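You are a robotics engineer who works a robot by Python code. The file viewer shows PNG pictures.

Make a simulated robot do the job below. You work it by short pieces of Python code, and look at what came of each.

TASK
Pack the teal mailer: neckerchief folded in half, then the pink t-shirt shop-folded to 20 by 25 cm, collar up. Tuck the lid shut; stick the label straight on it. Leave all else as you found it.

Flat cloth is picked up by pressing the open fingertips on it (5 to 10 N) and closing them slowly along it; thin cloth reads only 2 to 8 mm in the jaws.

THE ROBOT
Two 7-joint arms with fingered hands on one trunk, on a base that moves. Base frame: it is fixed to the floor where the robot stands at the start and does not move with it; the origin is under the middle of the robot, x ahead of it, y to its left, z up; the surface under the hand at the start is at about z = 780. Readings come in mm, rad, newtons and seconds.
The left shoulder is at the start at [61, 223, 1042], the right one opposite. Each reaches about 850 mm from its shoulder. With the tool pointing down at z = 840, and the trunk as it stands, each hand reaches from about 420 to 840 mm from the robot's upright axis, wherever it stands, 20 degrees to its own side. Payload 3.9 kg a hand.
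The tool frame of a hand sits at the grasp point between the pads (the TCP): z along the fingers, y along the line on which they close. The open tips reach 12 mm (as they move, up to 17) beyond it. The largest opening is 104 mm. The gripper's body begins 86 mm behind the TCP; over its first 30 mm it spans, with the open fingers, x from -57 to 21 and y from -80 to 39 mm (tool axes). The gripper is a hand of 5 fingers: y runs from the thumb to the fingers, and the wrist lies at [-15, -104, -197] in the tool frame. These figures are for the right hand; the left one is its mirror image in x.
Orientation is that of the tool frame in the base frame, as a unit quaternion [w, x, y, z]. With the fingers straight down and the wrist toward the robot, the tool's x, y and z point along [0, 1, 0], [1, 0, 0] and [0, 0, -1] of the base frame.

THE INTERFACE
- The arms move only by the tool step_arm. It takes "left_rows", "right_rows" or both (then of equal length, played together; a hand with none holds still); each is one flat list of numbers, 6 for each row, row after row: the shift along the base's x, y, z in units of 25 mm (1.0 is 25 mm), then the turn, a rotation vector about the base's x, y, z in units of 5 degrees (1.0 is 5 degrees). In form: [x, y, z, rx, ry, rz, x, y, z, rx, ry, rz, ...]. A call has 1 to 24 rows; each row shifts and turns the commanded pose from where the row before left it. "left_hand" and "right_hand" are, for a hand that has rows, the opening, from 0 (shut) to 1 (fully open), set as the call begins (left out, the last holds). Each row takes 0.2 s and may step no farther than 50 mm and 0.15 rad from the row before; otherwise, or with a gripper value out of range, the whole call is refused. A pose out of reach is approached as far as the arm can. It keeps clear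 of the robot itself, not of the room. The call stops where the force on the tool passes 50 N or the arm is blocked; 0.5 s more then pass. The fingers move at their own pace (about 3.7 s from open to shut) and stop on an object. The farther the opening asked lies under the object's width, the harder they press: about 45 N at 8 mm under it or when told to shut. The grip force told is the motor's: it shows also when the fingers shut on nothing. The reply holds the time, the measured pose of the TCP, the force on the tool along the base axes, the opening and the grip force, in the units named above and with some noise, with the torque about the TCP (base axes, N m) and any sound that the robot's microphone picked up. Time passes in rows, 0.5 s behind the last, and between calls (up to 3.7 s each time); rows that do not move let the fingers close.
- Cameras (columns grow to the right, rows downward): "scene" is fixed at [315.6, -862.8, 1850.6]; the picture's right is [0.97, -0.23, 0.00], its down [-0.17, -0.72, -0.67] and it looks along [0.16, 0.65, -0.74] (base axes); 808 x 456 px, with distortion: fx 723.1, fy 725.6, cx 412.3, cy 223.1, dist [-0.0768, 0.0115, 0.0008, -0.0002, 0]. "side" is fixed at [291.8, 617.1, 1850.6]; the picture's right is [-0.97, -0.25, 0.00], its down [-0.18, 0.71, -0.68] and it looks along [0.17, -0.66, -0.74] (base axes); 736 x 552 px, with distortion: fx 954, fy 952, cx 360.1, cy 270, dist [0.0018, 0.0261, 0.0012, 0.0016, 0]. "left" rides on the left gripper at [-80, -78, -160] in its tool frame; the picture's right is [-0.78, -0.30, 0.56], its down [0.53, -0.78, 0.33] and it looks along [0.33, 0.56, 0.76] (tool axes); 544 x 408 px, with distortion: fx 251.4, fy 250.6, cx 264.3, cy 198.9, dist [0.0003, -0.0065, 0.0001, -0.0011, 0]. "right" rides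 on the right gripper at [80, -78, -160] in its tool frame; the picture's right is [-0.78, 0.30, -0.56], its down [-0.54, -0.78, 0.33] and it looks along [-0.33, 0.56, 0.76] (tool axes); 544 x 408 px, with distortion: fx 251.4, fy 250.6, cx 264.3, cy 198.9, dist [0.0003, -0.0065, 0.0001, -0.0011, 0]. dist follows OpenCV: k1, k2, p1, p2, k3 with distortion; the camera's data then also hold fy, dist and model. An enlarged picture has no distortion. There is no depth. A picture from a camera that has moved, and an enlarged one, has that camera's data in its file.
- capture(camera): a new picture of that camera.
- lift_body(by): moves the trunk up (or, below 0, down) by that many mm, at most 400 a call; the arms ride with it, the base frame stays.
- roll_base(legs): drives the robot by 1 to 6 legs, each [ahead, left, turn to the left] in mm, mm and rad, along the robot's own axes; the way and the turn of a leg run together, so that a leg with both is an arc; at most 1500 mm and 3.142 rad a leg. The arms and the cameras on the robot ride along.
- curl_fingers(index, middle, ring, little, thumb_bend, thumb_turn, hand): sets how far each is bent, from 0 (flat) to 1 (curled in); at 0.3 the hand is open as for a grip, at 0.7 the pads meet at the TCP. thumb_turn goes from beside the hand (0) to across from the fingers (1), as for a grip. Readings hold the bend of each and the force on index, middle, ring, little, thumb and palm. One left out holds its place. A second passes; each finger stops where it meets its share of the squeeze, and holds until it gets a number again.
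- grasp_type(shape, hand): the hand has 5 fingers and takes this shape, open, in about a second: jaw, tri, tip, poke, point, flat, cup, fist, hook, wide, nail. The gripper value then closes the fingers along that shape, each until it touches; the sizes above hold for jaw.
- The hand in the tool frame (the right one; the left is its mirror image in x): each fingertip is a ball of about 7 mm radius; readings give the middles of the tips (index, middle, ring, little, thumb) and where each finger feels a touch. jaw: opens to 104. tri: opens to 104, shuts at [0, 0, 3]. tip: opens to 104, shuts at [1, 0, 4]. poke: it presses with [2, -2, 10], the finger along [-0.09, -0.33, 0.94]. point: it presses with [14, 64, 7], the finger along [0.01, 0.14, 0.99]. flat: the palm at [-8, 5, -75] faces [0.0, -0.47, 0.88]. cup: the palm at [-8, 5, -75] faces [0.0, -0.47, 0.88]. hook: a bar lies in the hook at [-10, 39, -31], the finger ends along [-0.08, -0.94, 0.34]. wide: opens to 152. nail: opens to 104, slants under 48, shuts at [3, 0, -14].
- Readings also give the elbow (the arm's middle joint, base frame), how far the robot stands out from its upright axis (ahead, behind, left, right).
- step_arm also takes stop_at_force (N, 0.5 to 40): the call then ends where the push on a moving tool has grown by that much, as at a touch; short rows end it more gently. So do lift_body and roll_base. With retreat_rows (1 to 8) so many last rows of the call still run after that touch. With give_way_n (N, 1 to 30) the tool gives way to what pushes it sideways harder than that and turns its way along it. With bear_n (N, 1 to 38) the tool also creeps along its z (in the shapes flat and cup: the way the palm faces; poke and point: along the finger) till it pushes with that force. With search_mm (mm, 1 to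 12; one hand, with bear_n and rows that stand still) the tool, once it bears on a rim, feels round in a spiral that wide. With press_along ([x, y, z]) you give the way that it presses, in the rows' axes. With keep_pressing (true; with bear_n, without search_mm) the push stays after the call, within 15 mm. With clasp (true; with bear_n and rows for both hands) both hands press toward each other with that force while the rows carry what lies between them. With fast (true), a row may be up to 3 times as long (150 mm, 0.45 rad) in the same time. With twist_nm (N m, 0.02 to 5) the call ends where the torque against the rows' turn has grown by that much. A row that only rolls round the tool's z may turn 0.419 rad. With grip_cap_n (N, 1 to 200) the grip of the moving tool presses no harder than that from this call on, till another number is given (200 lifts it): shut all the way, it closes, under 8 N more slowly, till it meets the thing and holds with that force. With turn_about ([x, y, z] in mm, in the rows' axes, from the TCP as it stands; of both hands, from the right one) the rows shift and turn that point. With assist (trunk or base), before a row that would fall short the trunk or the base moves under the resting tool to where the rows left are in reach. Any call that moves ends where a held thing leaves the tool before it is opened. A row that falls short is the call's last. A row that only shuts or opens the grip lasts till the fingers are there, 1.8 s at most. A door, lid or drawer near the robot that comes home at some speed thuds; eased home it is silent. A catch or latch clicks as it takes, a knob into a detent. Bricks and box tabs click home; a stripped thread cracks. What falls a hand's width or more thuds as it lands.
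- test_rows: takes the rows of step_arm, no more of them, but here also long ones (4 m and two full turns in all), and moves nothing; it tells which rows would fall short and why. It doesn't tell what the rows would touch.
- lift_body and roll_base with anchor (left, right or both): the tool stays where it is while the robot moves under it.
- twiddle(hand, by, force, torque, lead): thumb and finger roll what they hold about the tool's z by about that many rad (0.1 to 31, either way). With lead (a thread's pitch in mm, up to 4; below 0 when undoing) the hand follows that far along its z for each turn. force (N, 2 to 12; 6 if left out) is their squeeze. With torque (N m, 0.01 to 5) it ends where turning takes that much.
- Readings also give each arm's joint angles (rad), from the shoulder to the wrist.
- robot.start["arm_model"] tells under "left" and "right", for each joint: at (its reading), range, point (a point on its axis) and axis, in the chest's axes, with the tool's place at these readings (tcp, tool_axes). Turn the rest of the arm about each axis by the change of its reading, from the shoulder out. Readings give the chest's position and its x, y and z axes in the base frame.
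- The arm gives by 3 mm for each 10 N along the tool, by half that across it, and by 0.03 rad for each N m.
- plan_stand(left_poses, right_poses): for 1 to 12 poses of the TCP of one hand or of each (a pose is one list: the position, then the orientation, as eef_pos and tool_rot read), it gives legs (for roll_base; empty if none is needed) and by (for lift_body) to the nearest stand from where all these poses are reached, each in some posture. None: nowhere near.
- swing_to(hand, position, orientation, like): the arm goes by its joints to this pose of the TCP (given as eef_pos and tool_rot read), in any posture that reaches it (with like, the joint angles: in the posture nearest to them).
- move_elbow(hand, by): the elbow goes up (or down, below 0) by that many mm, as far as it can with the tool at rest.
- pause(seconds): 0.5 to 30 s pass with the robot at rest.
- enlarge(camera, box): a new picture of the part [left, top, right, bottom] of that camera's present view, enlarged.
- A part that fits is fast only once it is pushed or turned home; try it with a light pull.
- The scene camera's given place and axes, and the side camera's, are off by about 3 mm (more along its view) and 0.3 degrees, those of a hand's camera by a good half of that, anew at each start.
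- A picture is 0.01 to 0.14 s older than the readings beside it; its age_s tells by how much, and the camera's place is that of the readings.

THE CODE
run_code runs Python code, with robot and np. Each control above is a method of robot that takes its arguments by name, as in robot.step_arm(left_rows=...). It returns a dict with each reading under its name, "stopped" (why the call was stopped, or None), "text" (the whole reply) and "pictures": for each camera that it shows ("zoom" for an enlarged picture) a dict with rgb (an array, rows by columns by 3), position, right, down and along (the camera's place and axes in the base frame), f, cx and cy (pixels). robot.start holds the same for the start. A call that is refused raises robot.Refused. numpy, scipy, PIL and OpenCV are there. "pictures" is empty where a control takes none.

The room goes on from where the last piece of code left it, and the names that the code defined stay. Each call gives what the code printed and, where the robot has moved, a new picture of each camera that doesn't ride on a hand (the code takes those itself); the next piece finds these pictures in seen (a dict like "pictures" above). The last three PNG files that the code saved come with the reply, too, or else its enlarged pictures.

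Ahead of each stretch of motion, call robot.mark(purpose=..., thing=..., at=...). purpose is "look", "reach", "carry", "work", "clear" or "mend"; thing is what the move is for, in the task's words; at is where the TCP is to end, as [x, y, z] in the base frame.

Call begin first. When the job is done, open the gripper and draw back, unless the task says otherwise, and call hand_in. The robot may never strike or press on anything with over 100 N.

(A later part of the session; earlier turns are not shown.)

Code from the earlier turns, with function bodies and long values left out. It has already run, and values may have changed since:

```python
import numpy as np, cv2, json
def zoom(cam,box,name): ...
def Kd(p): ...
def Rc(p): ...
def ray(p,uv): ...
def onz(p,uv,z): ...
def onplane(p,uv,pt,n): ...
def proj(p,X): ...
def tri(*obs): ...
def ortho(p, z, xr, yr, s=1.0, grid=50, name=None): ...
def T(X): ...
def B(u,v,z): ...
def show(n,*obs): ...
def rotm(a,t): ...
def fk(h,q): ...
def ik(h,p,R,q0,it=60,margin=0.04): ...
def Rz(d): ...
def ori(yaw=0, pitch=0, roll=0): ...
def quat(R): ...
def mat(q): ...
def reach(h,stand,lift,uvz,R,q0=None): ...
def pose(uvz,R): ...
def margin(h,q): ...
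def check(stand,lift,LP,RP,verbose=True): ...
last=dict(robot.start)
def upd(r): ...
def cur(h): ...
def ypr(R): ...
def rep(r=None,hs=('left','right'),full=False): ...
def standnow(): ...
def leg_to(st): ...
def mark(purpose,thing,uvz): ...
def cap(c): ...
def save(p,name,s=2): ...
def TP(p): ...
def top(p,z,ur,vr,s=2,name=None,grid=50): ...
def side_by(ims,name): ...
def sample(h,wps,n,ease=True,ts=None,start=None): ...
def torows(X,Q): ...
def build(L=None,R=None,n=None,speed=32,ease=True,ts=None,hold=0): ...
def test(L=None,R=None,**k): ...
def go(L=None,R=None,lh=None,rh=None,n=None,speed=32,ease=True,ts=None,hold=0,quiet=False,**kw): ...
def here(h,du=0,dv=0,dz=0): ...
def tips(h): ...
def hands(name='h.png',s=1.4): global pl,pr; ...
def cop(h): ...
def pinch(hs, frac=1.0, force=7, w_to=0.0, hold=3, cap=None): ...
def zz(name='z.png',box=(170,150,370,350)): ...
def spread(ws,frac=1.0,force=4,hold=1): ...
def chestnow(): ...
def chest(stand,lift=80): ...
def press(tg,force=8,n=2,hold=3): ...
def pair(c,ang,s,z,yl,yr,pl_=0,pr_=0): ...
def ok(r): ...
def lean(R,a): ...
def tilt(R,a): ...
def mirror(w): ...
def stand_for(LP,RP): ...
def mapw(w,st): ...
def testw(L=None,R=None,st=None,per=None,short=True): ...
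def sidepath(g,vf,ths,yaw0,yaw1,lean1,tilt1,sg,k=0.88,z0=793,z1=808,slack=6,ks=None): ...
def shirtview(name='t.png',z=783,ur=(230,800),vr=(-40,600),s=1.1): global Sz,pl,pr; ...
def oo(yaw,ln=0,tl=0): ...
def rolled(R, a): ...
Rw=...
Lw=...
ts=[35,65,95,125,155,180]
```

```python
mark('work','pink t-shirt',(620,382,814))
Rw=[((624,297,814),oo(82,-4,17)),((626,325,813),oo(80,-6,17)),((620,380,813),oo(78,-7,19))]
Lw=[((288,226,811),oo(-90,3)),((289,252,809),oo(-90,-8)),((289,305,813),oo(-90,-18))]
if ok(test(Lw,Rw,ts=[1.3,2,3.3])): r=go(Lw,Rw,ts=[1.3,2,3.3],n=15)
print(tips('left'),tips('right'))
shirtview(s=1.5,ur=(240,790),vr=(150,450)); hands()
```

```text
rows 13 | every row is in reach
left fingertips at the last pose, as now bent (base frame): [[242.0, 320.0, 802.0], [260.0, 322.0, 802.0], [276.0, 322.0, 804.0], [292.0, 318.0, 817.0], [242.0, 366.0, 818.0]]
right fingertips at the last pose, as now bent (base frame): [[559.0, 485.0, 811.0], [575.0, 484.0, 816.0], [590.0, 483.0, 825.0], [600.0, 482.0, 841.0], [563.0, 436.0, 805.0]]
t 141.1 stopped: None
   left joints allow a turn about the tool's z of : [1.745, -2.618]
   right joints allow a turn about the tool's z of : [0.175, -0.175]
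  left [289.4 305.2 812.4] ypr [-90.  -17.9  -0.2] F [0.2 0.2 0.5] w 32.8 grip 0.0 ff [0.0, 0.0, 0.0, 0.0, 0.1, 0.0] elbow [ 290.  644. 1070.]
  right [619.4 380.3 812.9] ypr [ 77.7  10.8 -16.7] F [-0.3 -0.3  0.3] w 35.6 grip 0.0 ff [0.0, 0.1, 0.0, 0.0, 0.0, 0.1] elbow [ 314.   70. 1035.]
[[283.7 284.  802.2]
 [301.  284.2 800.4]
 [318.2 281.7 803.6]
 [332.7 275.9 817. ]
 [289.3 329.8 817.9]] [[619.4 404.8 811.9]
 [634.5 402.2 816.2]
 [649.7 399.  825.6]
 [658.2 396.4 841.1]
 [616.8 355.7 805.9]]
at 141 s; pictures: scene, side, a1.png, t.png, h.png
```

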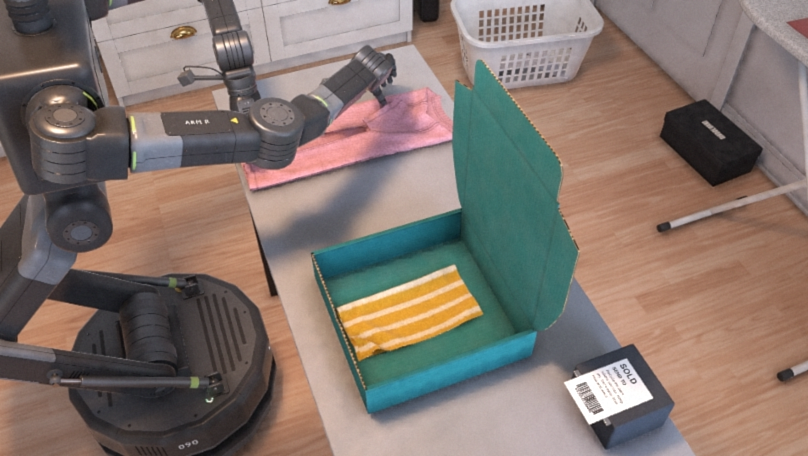

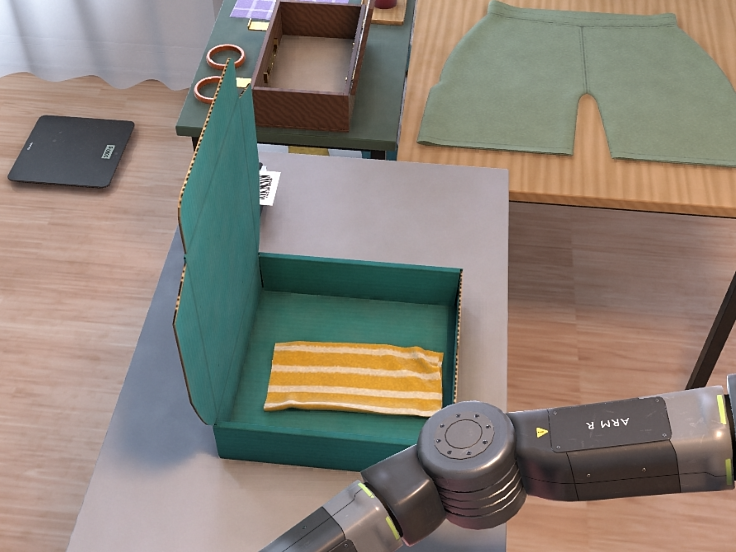

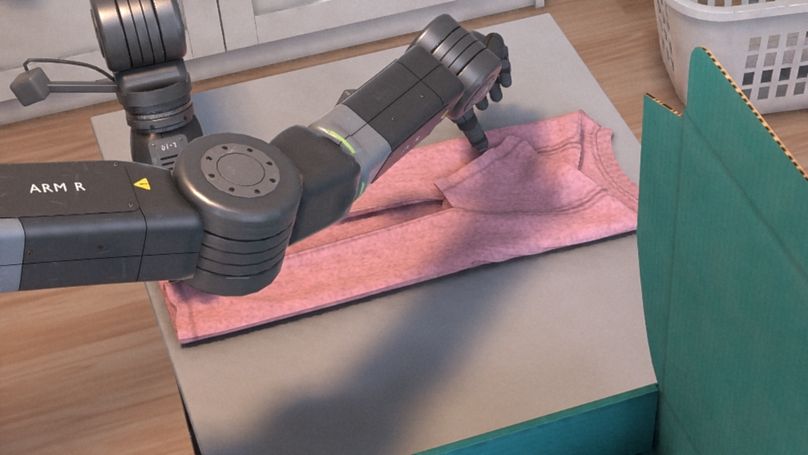

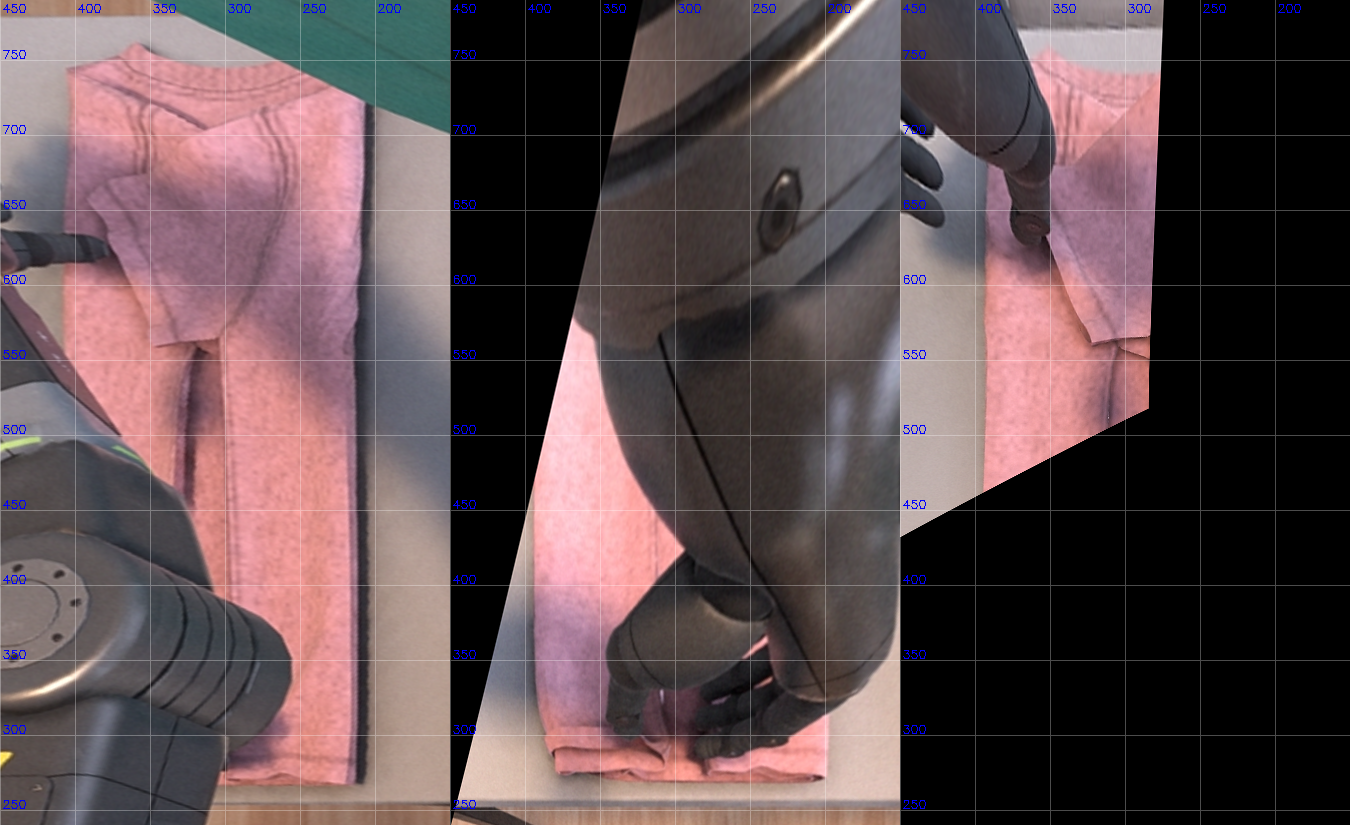

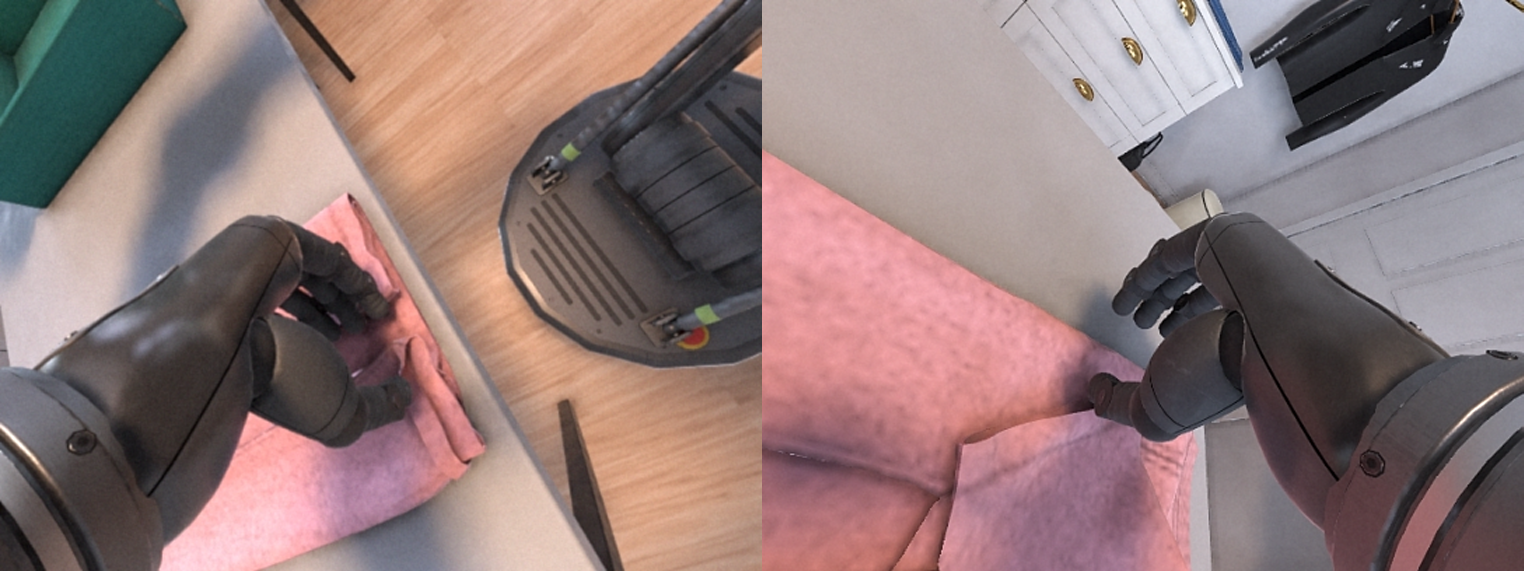

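```python
mark('reach','pink t-shirt',(316,222,797))
Lw=[((292,318,838),oo(-82,-10)),((305,355,850),oo(-55,0)),((315,364,832),ori(-30)),((316,363,812),ori(-27,-0.3))]
Rw=[((600,365,850),oo(70,-4,14)),((450,235,868),oo(45,0,4)),((330,220,838),ori(29)),((316,222,812),ori(27,-0.3))]
ts=[1,3.4,5.2,6]
if ok(test(Lw,Rw,ts=ts)): r=go(Lw,Rw,lh=0.40,rh=0.40,ts=ts,n=16)
print(tips('left'),tips('right'))
shirtview(s=1.5,ur=(240,790),vr=(150,450),z=788); hands()
```

```text
rows 20 | every row is in reach
left fingertips at the last pose, as now bent (base frame): [[284.0, 389.0, 808.0], [290.0, 406.0, 808.0], [297.0, 421.0, 811.0], [303.0, 434.0, 825.0], [240.0, 411.0, 810.0]]
right fingertips at the last pose, as now bent (base frame): [[299.0, 281.0, 808.0], [309.0, 267.0, 808.0], [319.0, 254.0, 812.0], [329.0, 243.0, 824.0], [262.0, 248.0, 809.0]]
t 146.3 stopped: None
   left joints allow a turn about the tool's z of : [4.189, -1.571]
   right joints allow a turn about the tool's z of : [1.571, -0.873]
  left [316.1 363.4 812.3] ypr [-27.1  -0.2  -0. ] F [-0.2  0.1  0.2] w 40.7 grip 0.0 ff [0.1, 0.0, 0.0, 0.0, 0.0, 0.0] elbow [ 212.  726. 1015.]
  right [315.9 221.5 811.6] ypr [26.8 -0.2 -0.5] F [-0.6  0.4 -0.1] w 41.4 grip 0.1 ff [0.0, 0.1, 0.0, 0.1, 0.0, 0.1] elbow [ 256. -135. 1056.]
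[[338.1 345.4 808.4]
 [345.7 360.7 807.9]
 [354.7 375.4 810.8]
 [362.5 387.7 825.6]
 [290.7 376.9 809.7]] [[337.8 239.  807.3]
 [345.8 224.3 807.2]
 [353.5 208.8 811.5]
 [362.5 198.  824.2]
 [290.4 208.9 808.7]]
at 146 s; pictures: scene, side, a1.png, t.png, h.png
```

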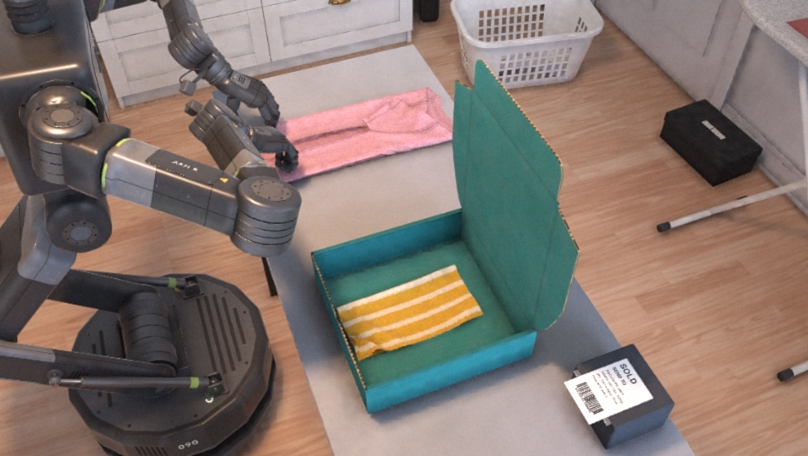

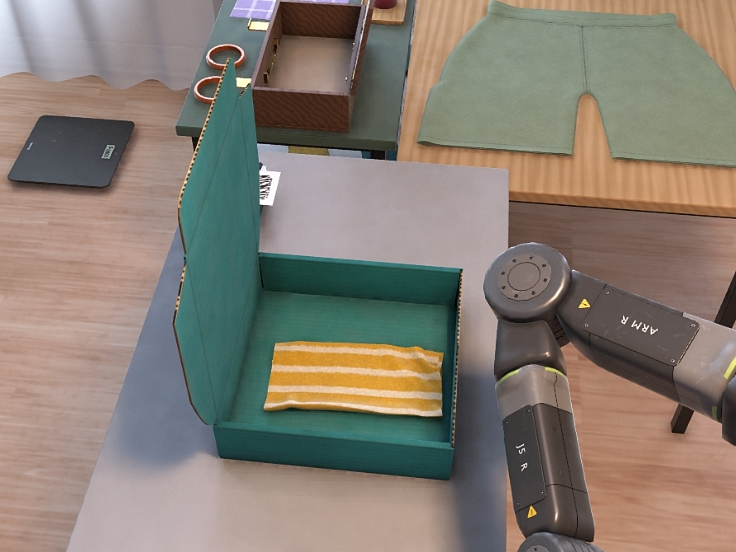

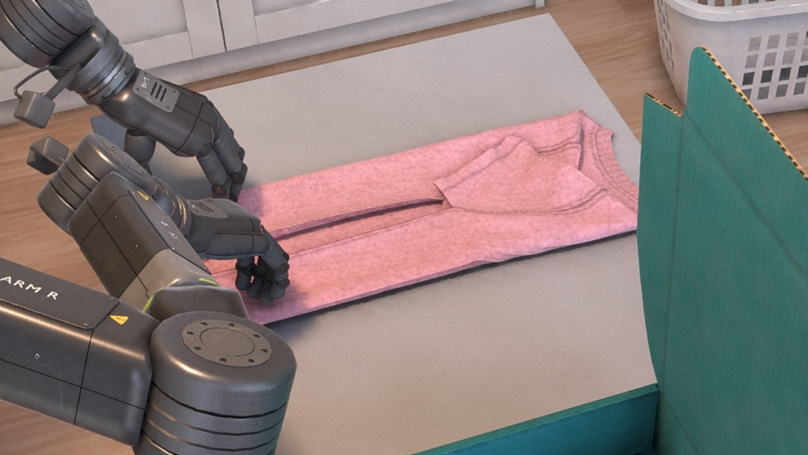

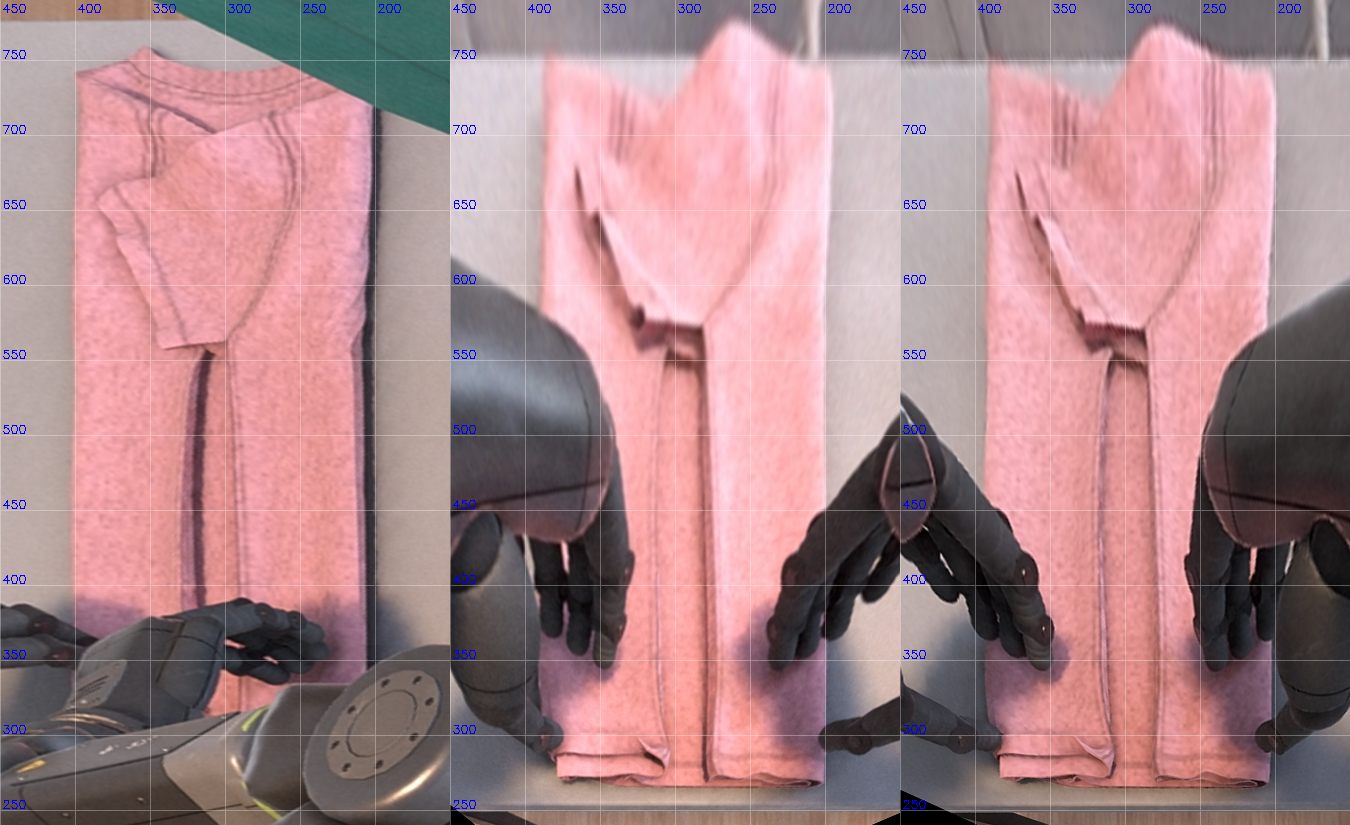

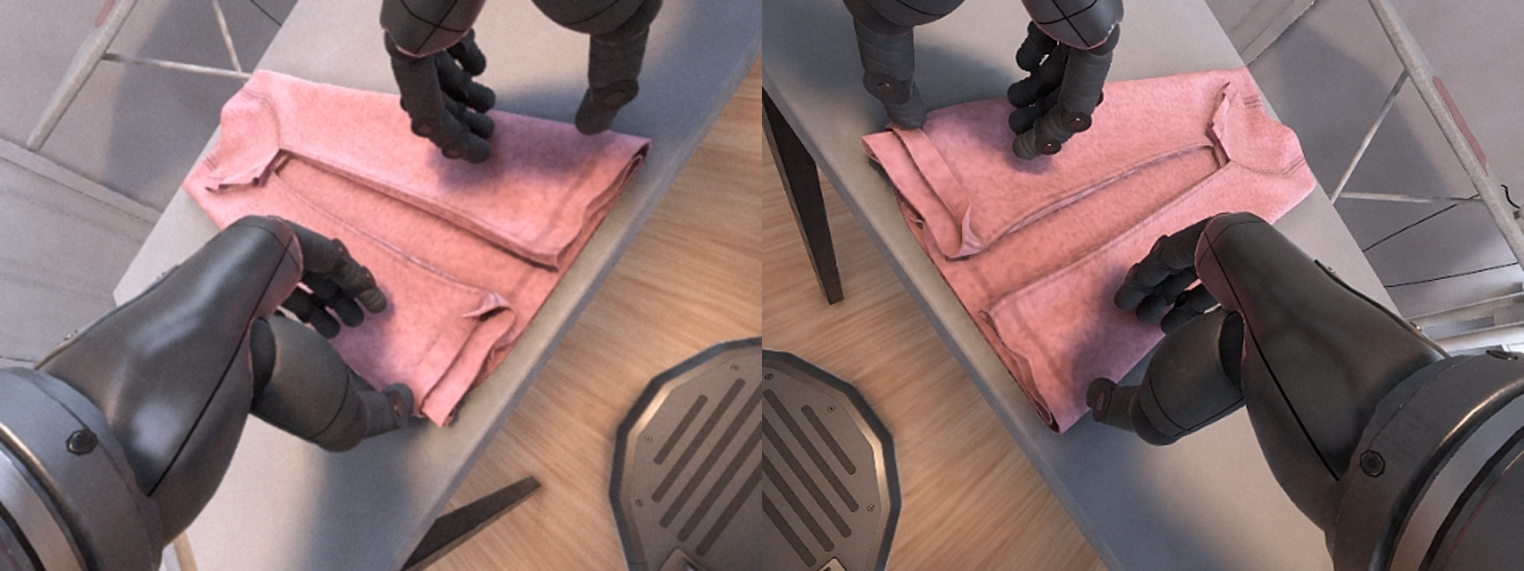

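```python
r=go([((316,359.5,798.5),ori(-27,-0.3))],[((316,226,798.5),ori(27,-0.3))],n=3,ease=False,quiet=True)
r=upd(robot.step_arm(left_rows=[0]*6*3,right_rows=[0]*6*3,bear_n=8)); rep(r); cop('left');cop('right')
def yc(h):
    p,R=cur(h); f=R.T@np.array(last[h+'_force']); t=R.T@np.array(last[h+'_wrist_torque']); return (t[0]*1000+11*f[1])/f[2]
if all(-26<yc(h)<22 and last[h+'_force'][2]>5 for h in('left','right')):
    mark('work','pink t-shirt',(667,232,818))
    r=pinch(['left','right'],frac=0.65,force=8,cap=15); print(last['left_fingertips'],last['right_fingertips'])
shirtview(s=1.5,ur=(240,790),vr=(150,450),z=788); hands(); zz(box=(190,170,370,305));
```

```text
t 148.8 stopped: None
   left_mean force : [0.36, 0.56, 4.37]
   right_mean force : [0.24, -0.38, 5.32]
   left joints allow a turn about the tool's z of : [4.189, -1.571]
   right joints allow a turn about the tool's z of : [1.571, -0.873]
  left [315.6 359.  795.1] ypr [-27.1   0.1   0.1] F [0.6 0.7 6.9] w 41.4 grip 0.1 ff [0.0, 0.0, 0.0, 0.0, 0.0, 0.1] elbow [ 211.  722. 1004.]
  right [316.3 227.  794.2] ypr [26.8  0.1  0.1] F [ 0.5 -0.5 10.1] w 41.8 grip 0.0 ff [0.0, 0.0, 0.0, 0.1, 0.1, 0.1] elbow [ 254. -132. 1042.]
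left tool F [ 0.9  0.2 -6.9] tool T [ 0.041 -0.004  0.01 ] centre of pressure x,y [-2.  -6.3]
right tool F [ -0.7   0.3 -10.1] tool T [-0.021 -0.075  0.06 ] centre of pressure x,y [-6.7  1.8]
t 151.4 stopped: None
   left_mean force : [-0.74, -0.57, 7.4]
   right_mean force : [-0.77, 0.37, 7.31]
   left joints allow a turn about the tool's z of : [4.189, -1.745]
   right joints allow a turn about the tool's z of : [1.571, -0.873]
  left [325.5 352.5 795.5] ypr [-27.3  -0.1   0.1] F [-1.2 -1.1  7.4] w 0.0 grip 15.5 ff [0.0, 0.0, 0.0, 0.1, 0.0, 0.0] elbow [ 217.  715. 1003.]
  right [326.5 232.5 795.3] ypr [26.9 -0.1  0.2] F [-0.8  0.5  7.2] w 0.0 grip 15.3 ff [0.0, 0.0, 0.1, 0.0, 0.0, 0.0] elbow [ 258. -127. 1044.]
[[-2.9, 1.5, 3.0], [10.6, 2.2, 4.2], [28.2, 0.9, 0.9], [43.6, 1.6, -11.6], [0.3, -12.8, 4.2]] [[4.7, 4.2, 3.9], [-10.3, 4.7, 5.0], [-27.5, -0.3, -0.3], [-42.0, 2.4, -12.0], [-0.8, -11.8, 3.3]]
at 152 s; pictures: scene, side, t.png, h.png, z.png
```

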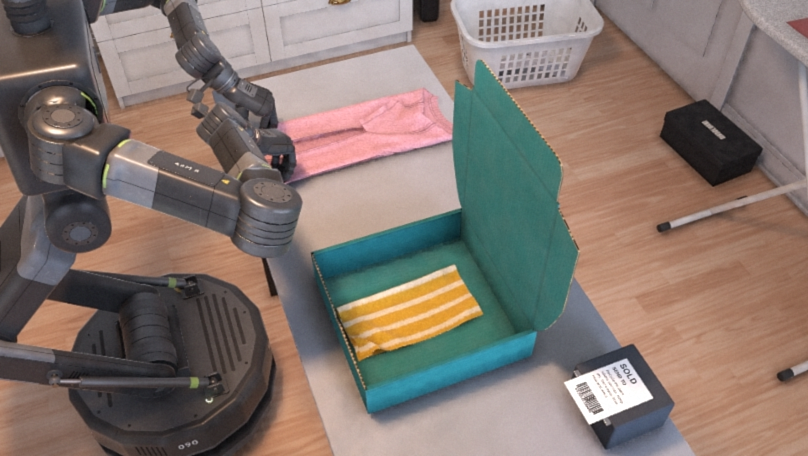

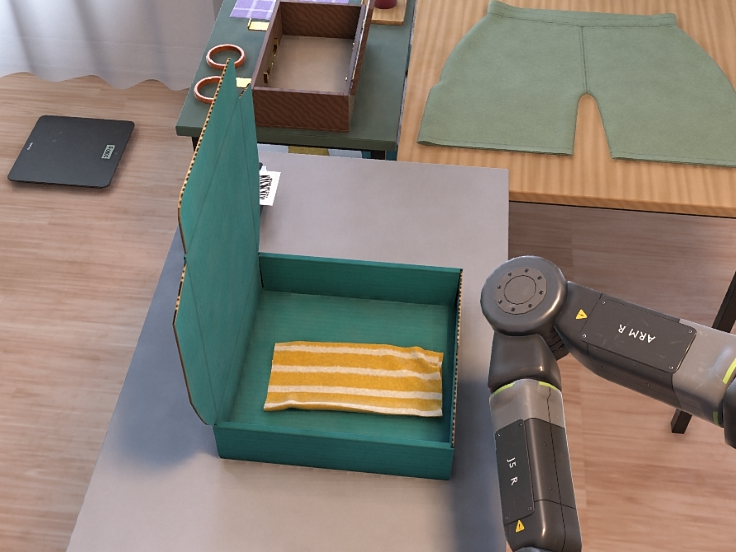

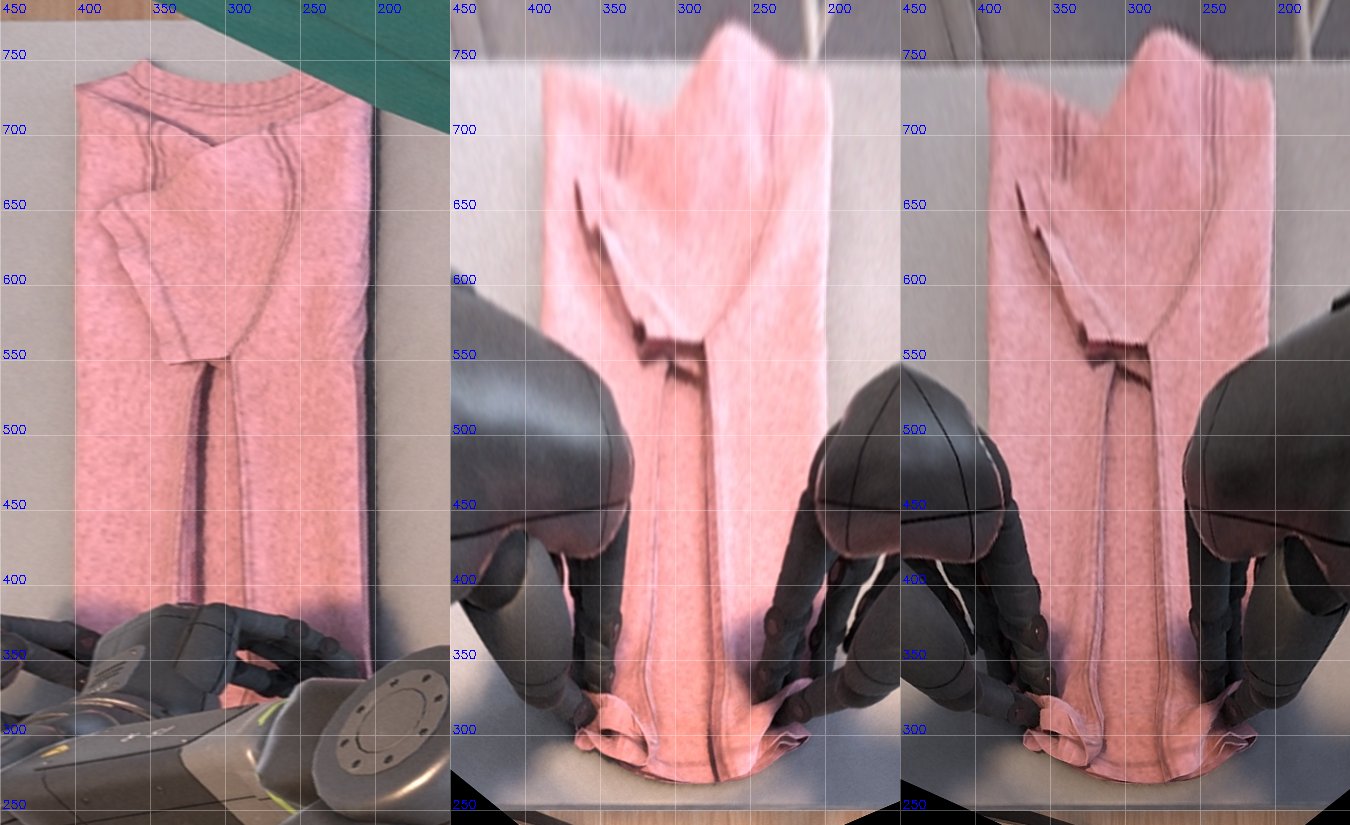

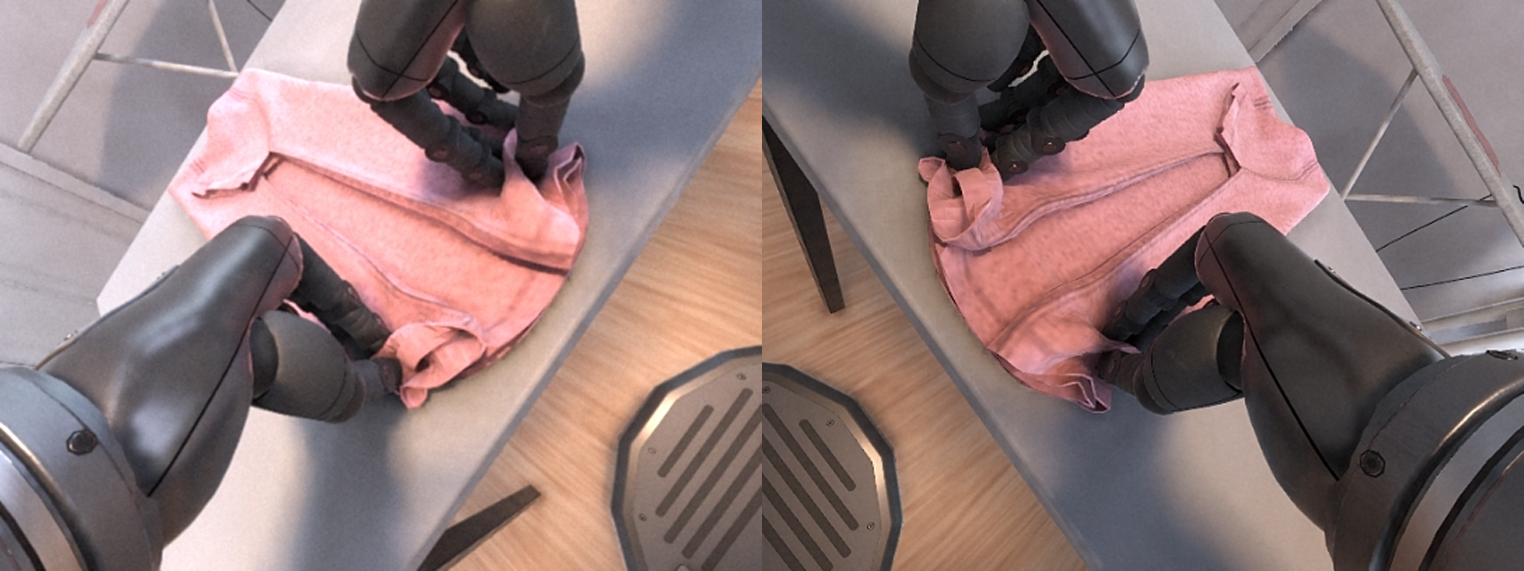

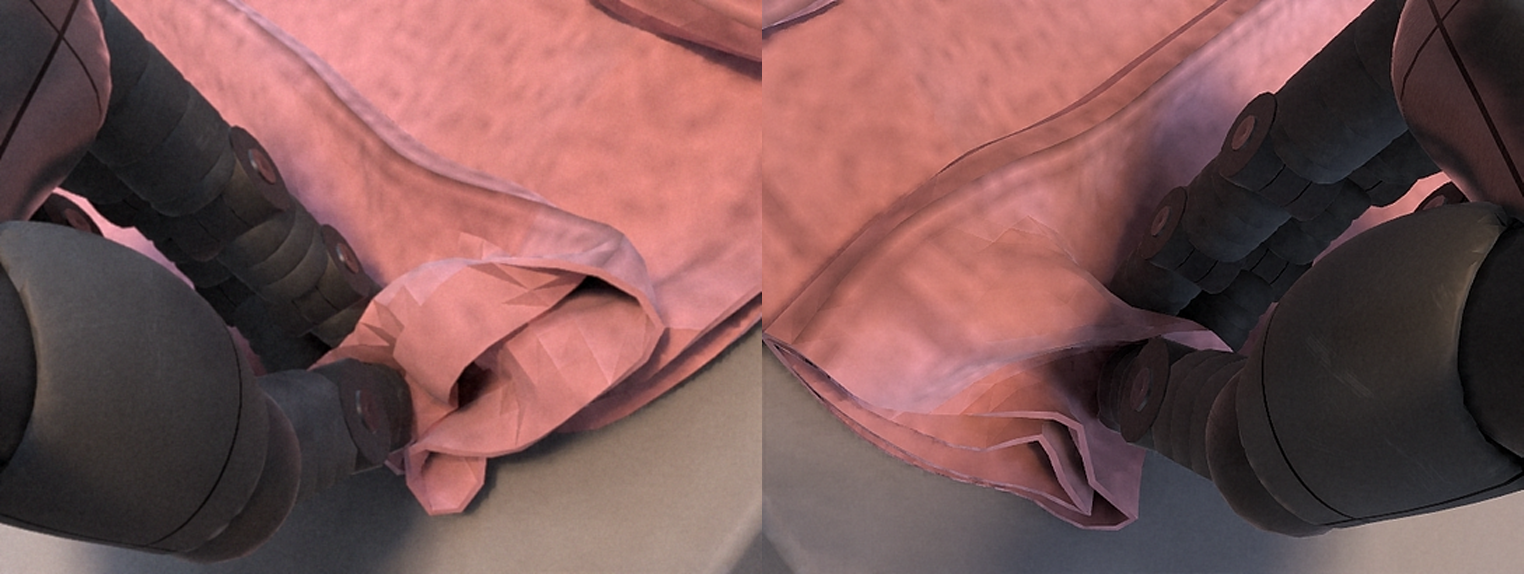

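```python
def sym(u,vc,s,z,yaw,pit=0): return ((u,vc+s/2,z),ori(-yaw,pit)),((u,vc-s/2,z),ori(yaw,pit))
W=[sym(338,293,121,858,27,-1),sym(392,294,122,918,27,-2),sym(470,295,123,944,27,-3),sym(560,296,124,930,27,-5),sym(630,296,125,878,27,-7),sym(657,296,125,822,27,-8)]
Lw=[w[0] for w in W];Rw=[w[1] for w in W]; ts=[22,50,80,112,148,180]
if ok(test(Lw,Rw,ts=ts)): r=go(Lw[:3],Rw[:3],ts=ts[:3],n=11)
print(last['left_fingertips'],last['right_fingertips'])
shirtview(s=1.5,ur=(240,790),vr=(150,450),z=788); hands()
```

```text
rows 18 | every row is in reach
left fingertips at the last pose, as now bent (base frame): [[603.0, 442.0, 815.0], [608.0, 455.0, 814.0], [612.0, 472.0, 817.0], [621.0, 485.0, 830.0], [591.0, 451.0, 816.0]]
right fingertips at the last pose, as now bent (base frame): [[620.0, 326.0, 813.0], [629.0, 314.0, 812.0], [636.0, 297.0, 818.0], [647.0, 288.0, 830.0], [611.0, 312.0, 816.0]]
t 154.4 stopped: None
   left joints allow a turn about the tool's z of : [3.142, -2.793]
   right joints allow a turn about the tool's z of : [1.571, -2.967]
  left [471.7 357.3 941. ] ypr [-26.7  -3.2   0.3] F [0.  0.  0.2] w 0.0 grip 14.6 ff [0.1, 0.0, 0.1, 0.1, 0.0, 0.1] elbow [ 270.  684. 1088.]
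  right [470.9 233.2 940.2] ypr [26.9 -3.1  0. ] F [-0.5  0.2 -0.1] w 0.0 grip 14.7 ff [0.0, 0.0, 0.0, 0.0, 0.0, 0.0] elbow [ 284. -106. 1136.]
[[-2.9, 1.5, 3.0], [11.1, 2.1, 3.4], [28.2, 0.9, 0.9], [43.6, 1.6, -11.6], [0.3, -12.8, 4.2]] [[4.7, 4.2, 3.9], [-10.3, 4.7, 5.0], [-27.5, -0.3, -0.3], [-42.0, 2.4, -12.0], [-0.8, -11.8, 3.3]]
at 154 s; pictures: scene, side, a1.png, t.png, h.png
```

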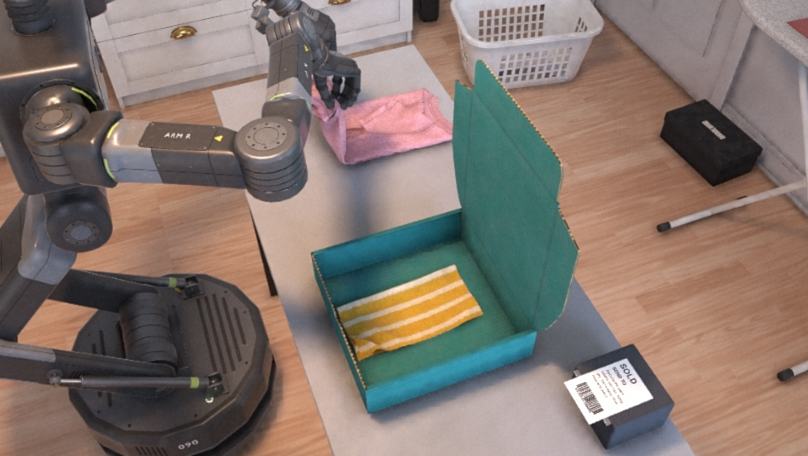

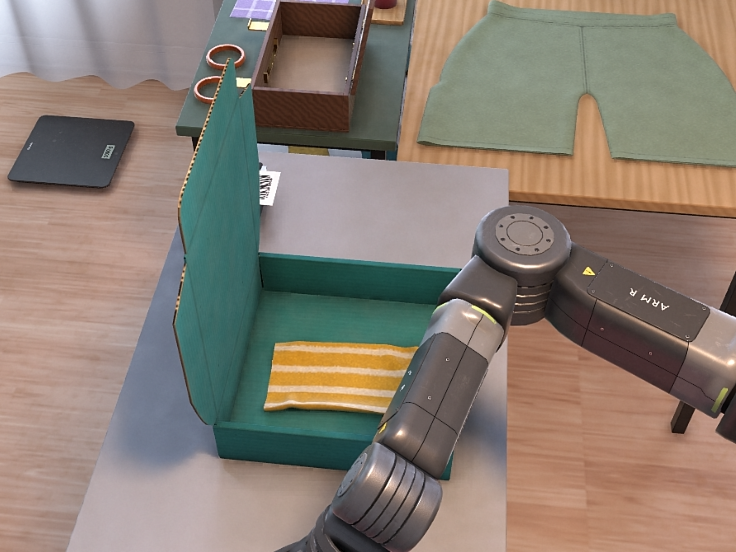

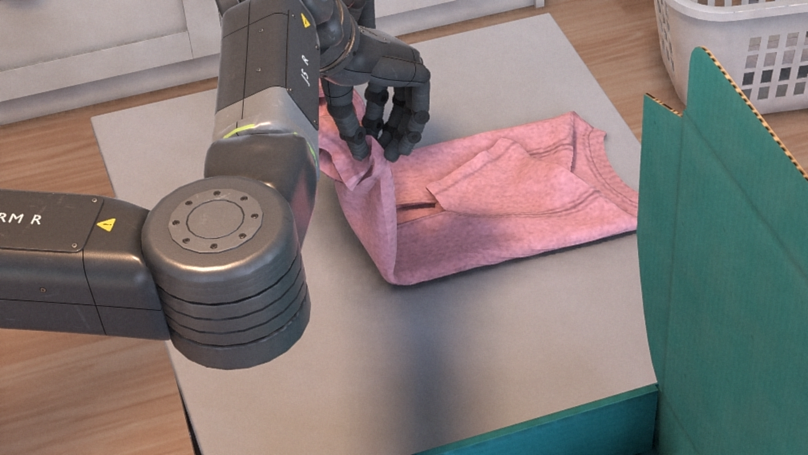

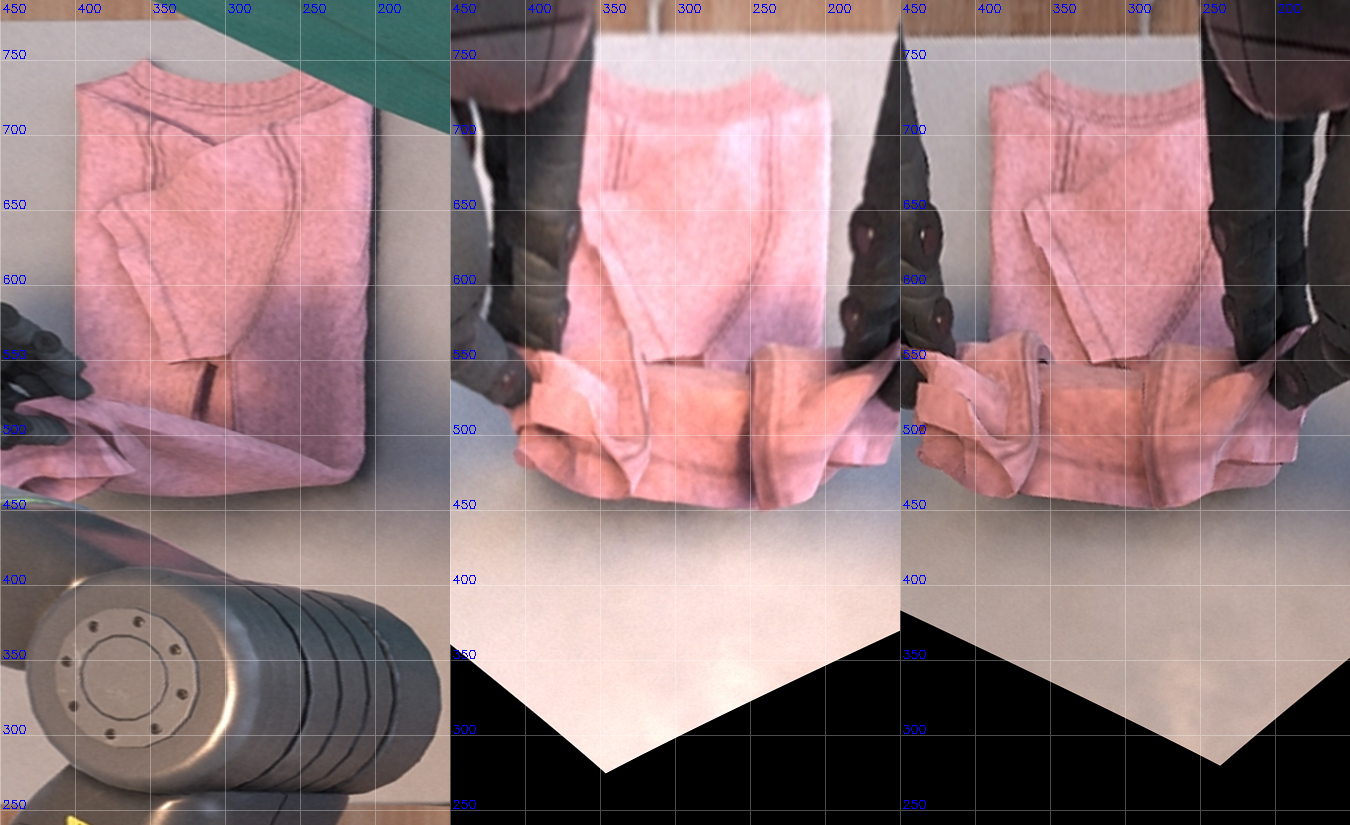

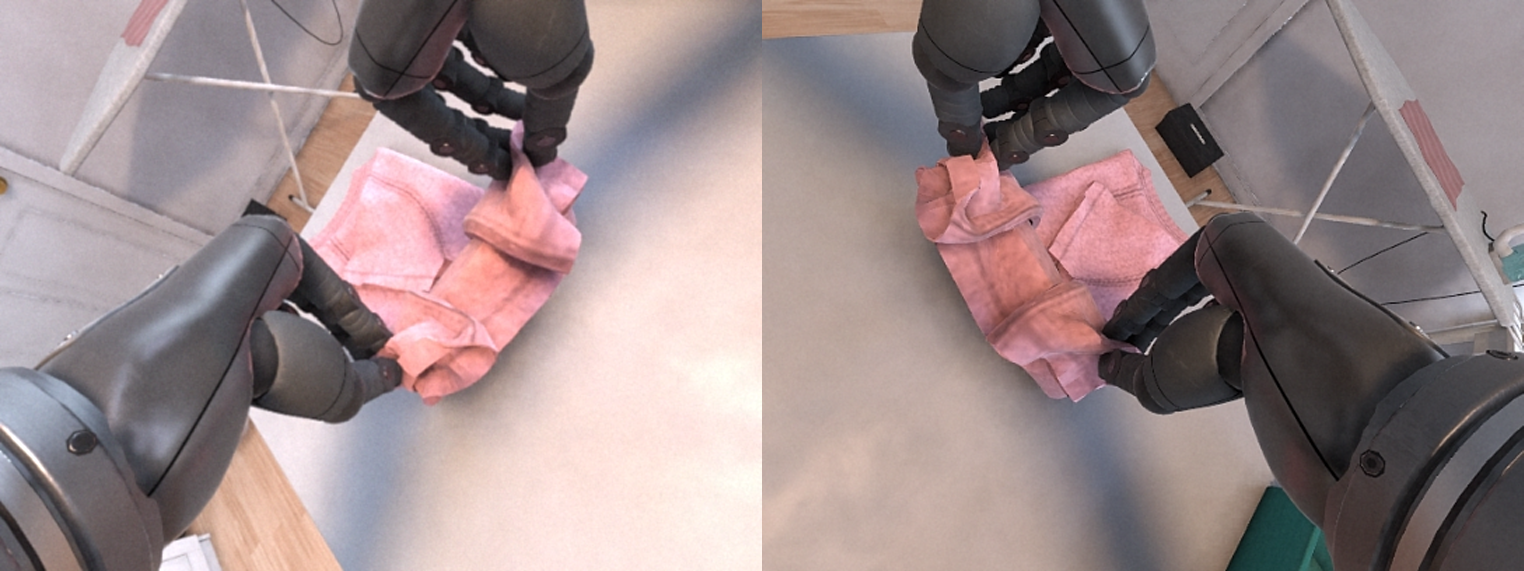

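```python
W=[sym(560,296,124,928,27,-5),sym(625,296,125,876,27,-7),sym(643,296,125,836,27,-8)]
Lw=[w[0] for w in W];Rw=[w[1] for w in W]
if ok(test(Lw,Rw)): r=go(Lw,Rw,n=10)
shirtview(s=1.5,ur=(400,790),vr=(150,450),z=792); hands()
```

```text
rows 8 | every row is in reach
left fingertips at the last pose, as now bent (base frame): [[588.0, 439.0, 832.0], [593.0, 452.0, 832.0], [597.0, 469.0, 834.0], [606.0, 482.0, 847.0], [576.0, 448.0, 833.0]]
right fingertips at the last pose, as now bent (base frame): [[605.0, 324.0, 831.0], [614.0, 312.0, 830.0], [621.0, 295.0, 836.0], [632.0, 286.0, 847.0], [596.0, 310.0, 833.0]]
t 157.1 stopped: None
   left joints allow a turn about the tool's z of : [0.349, -1.222]
   right joints allow a turn about the tool's z of : [1.047, -0.349]
  left [643.  358.6 834.9] ypr [-27.   -8.4  -0.1] F [ 0.1 -0.1  0.6] w 0.0 grip 15.2 ff [0.0, 0.1, 0.0, 0.0, 0.1, 0.0] elbow [ 316.  554. 1057.]
  right [643.4 233.1 835.2] ypr [27.3 -8.  -0.1] F [-0.2  0.4  0.1] w 0.0 grip 14.6 ff [0.0, 0.1, 0.0, 0.1, 0.1, 0.0] elbow [ 323.   25. 1077.]
at 158 s; pictures: scene, side, a1.png, t.png, h.png
```

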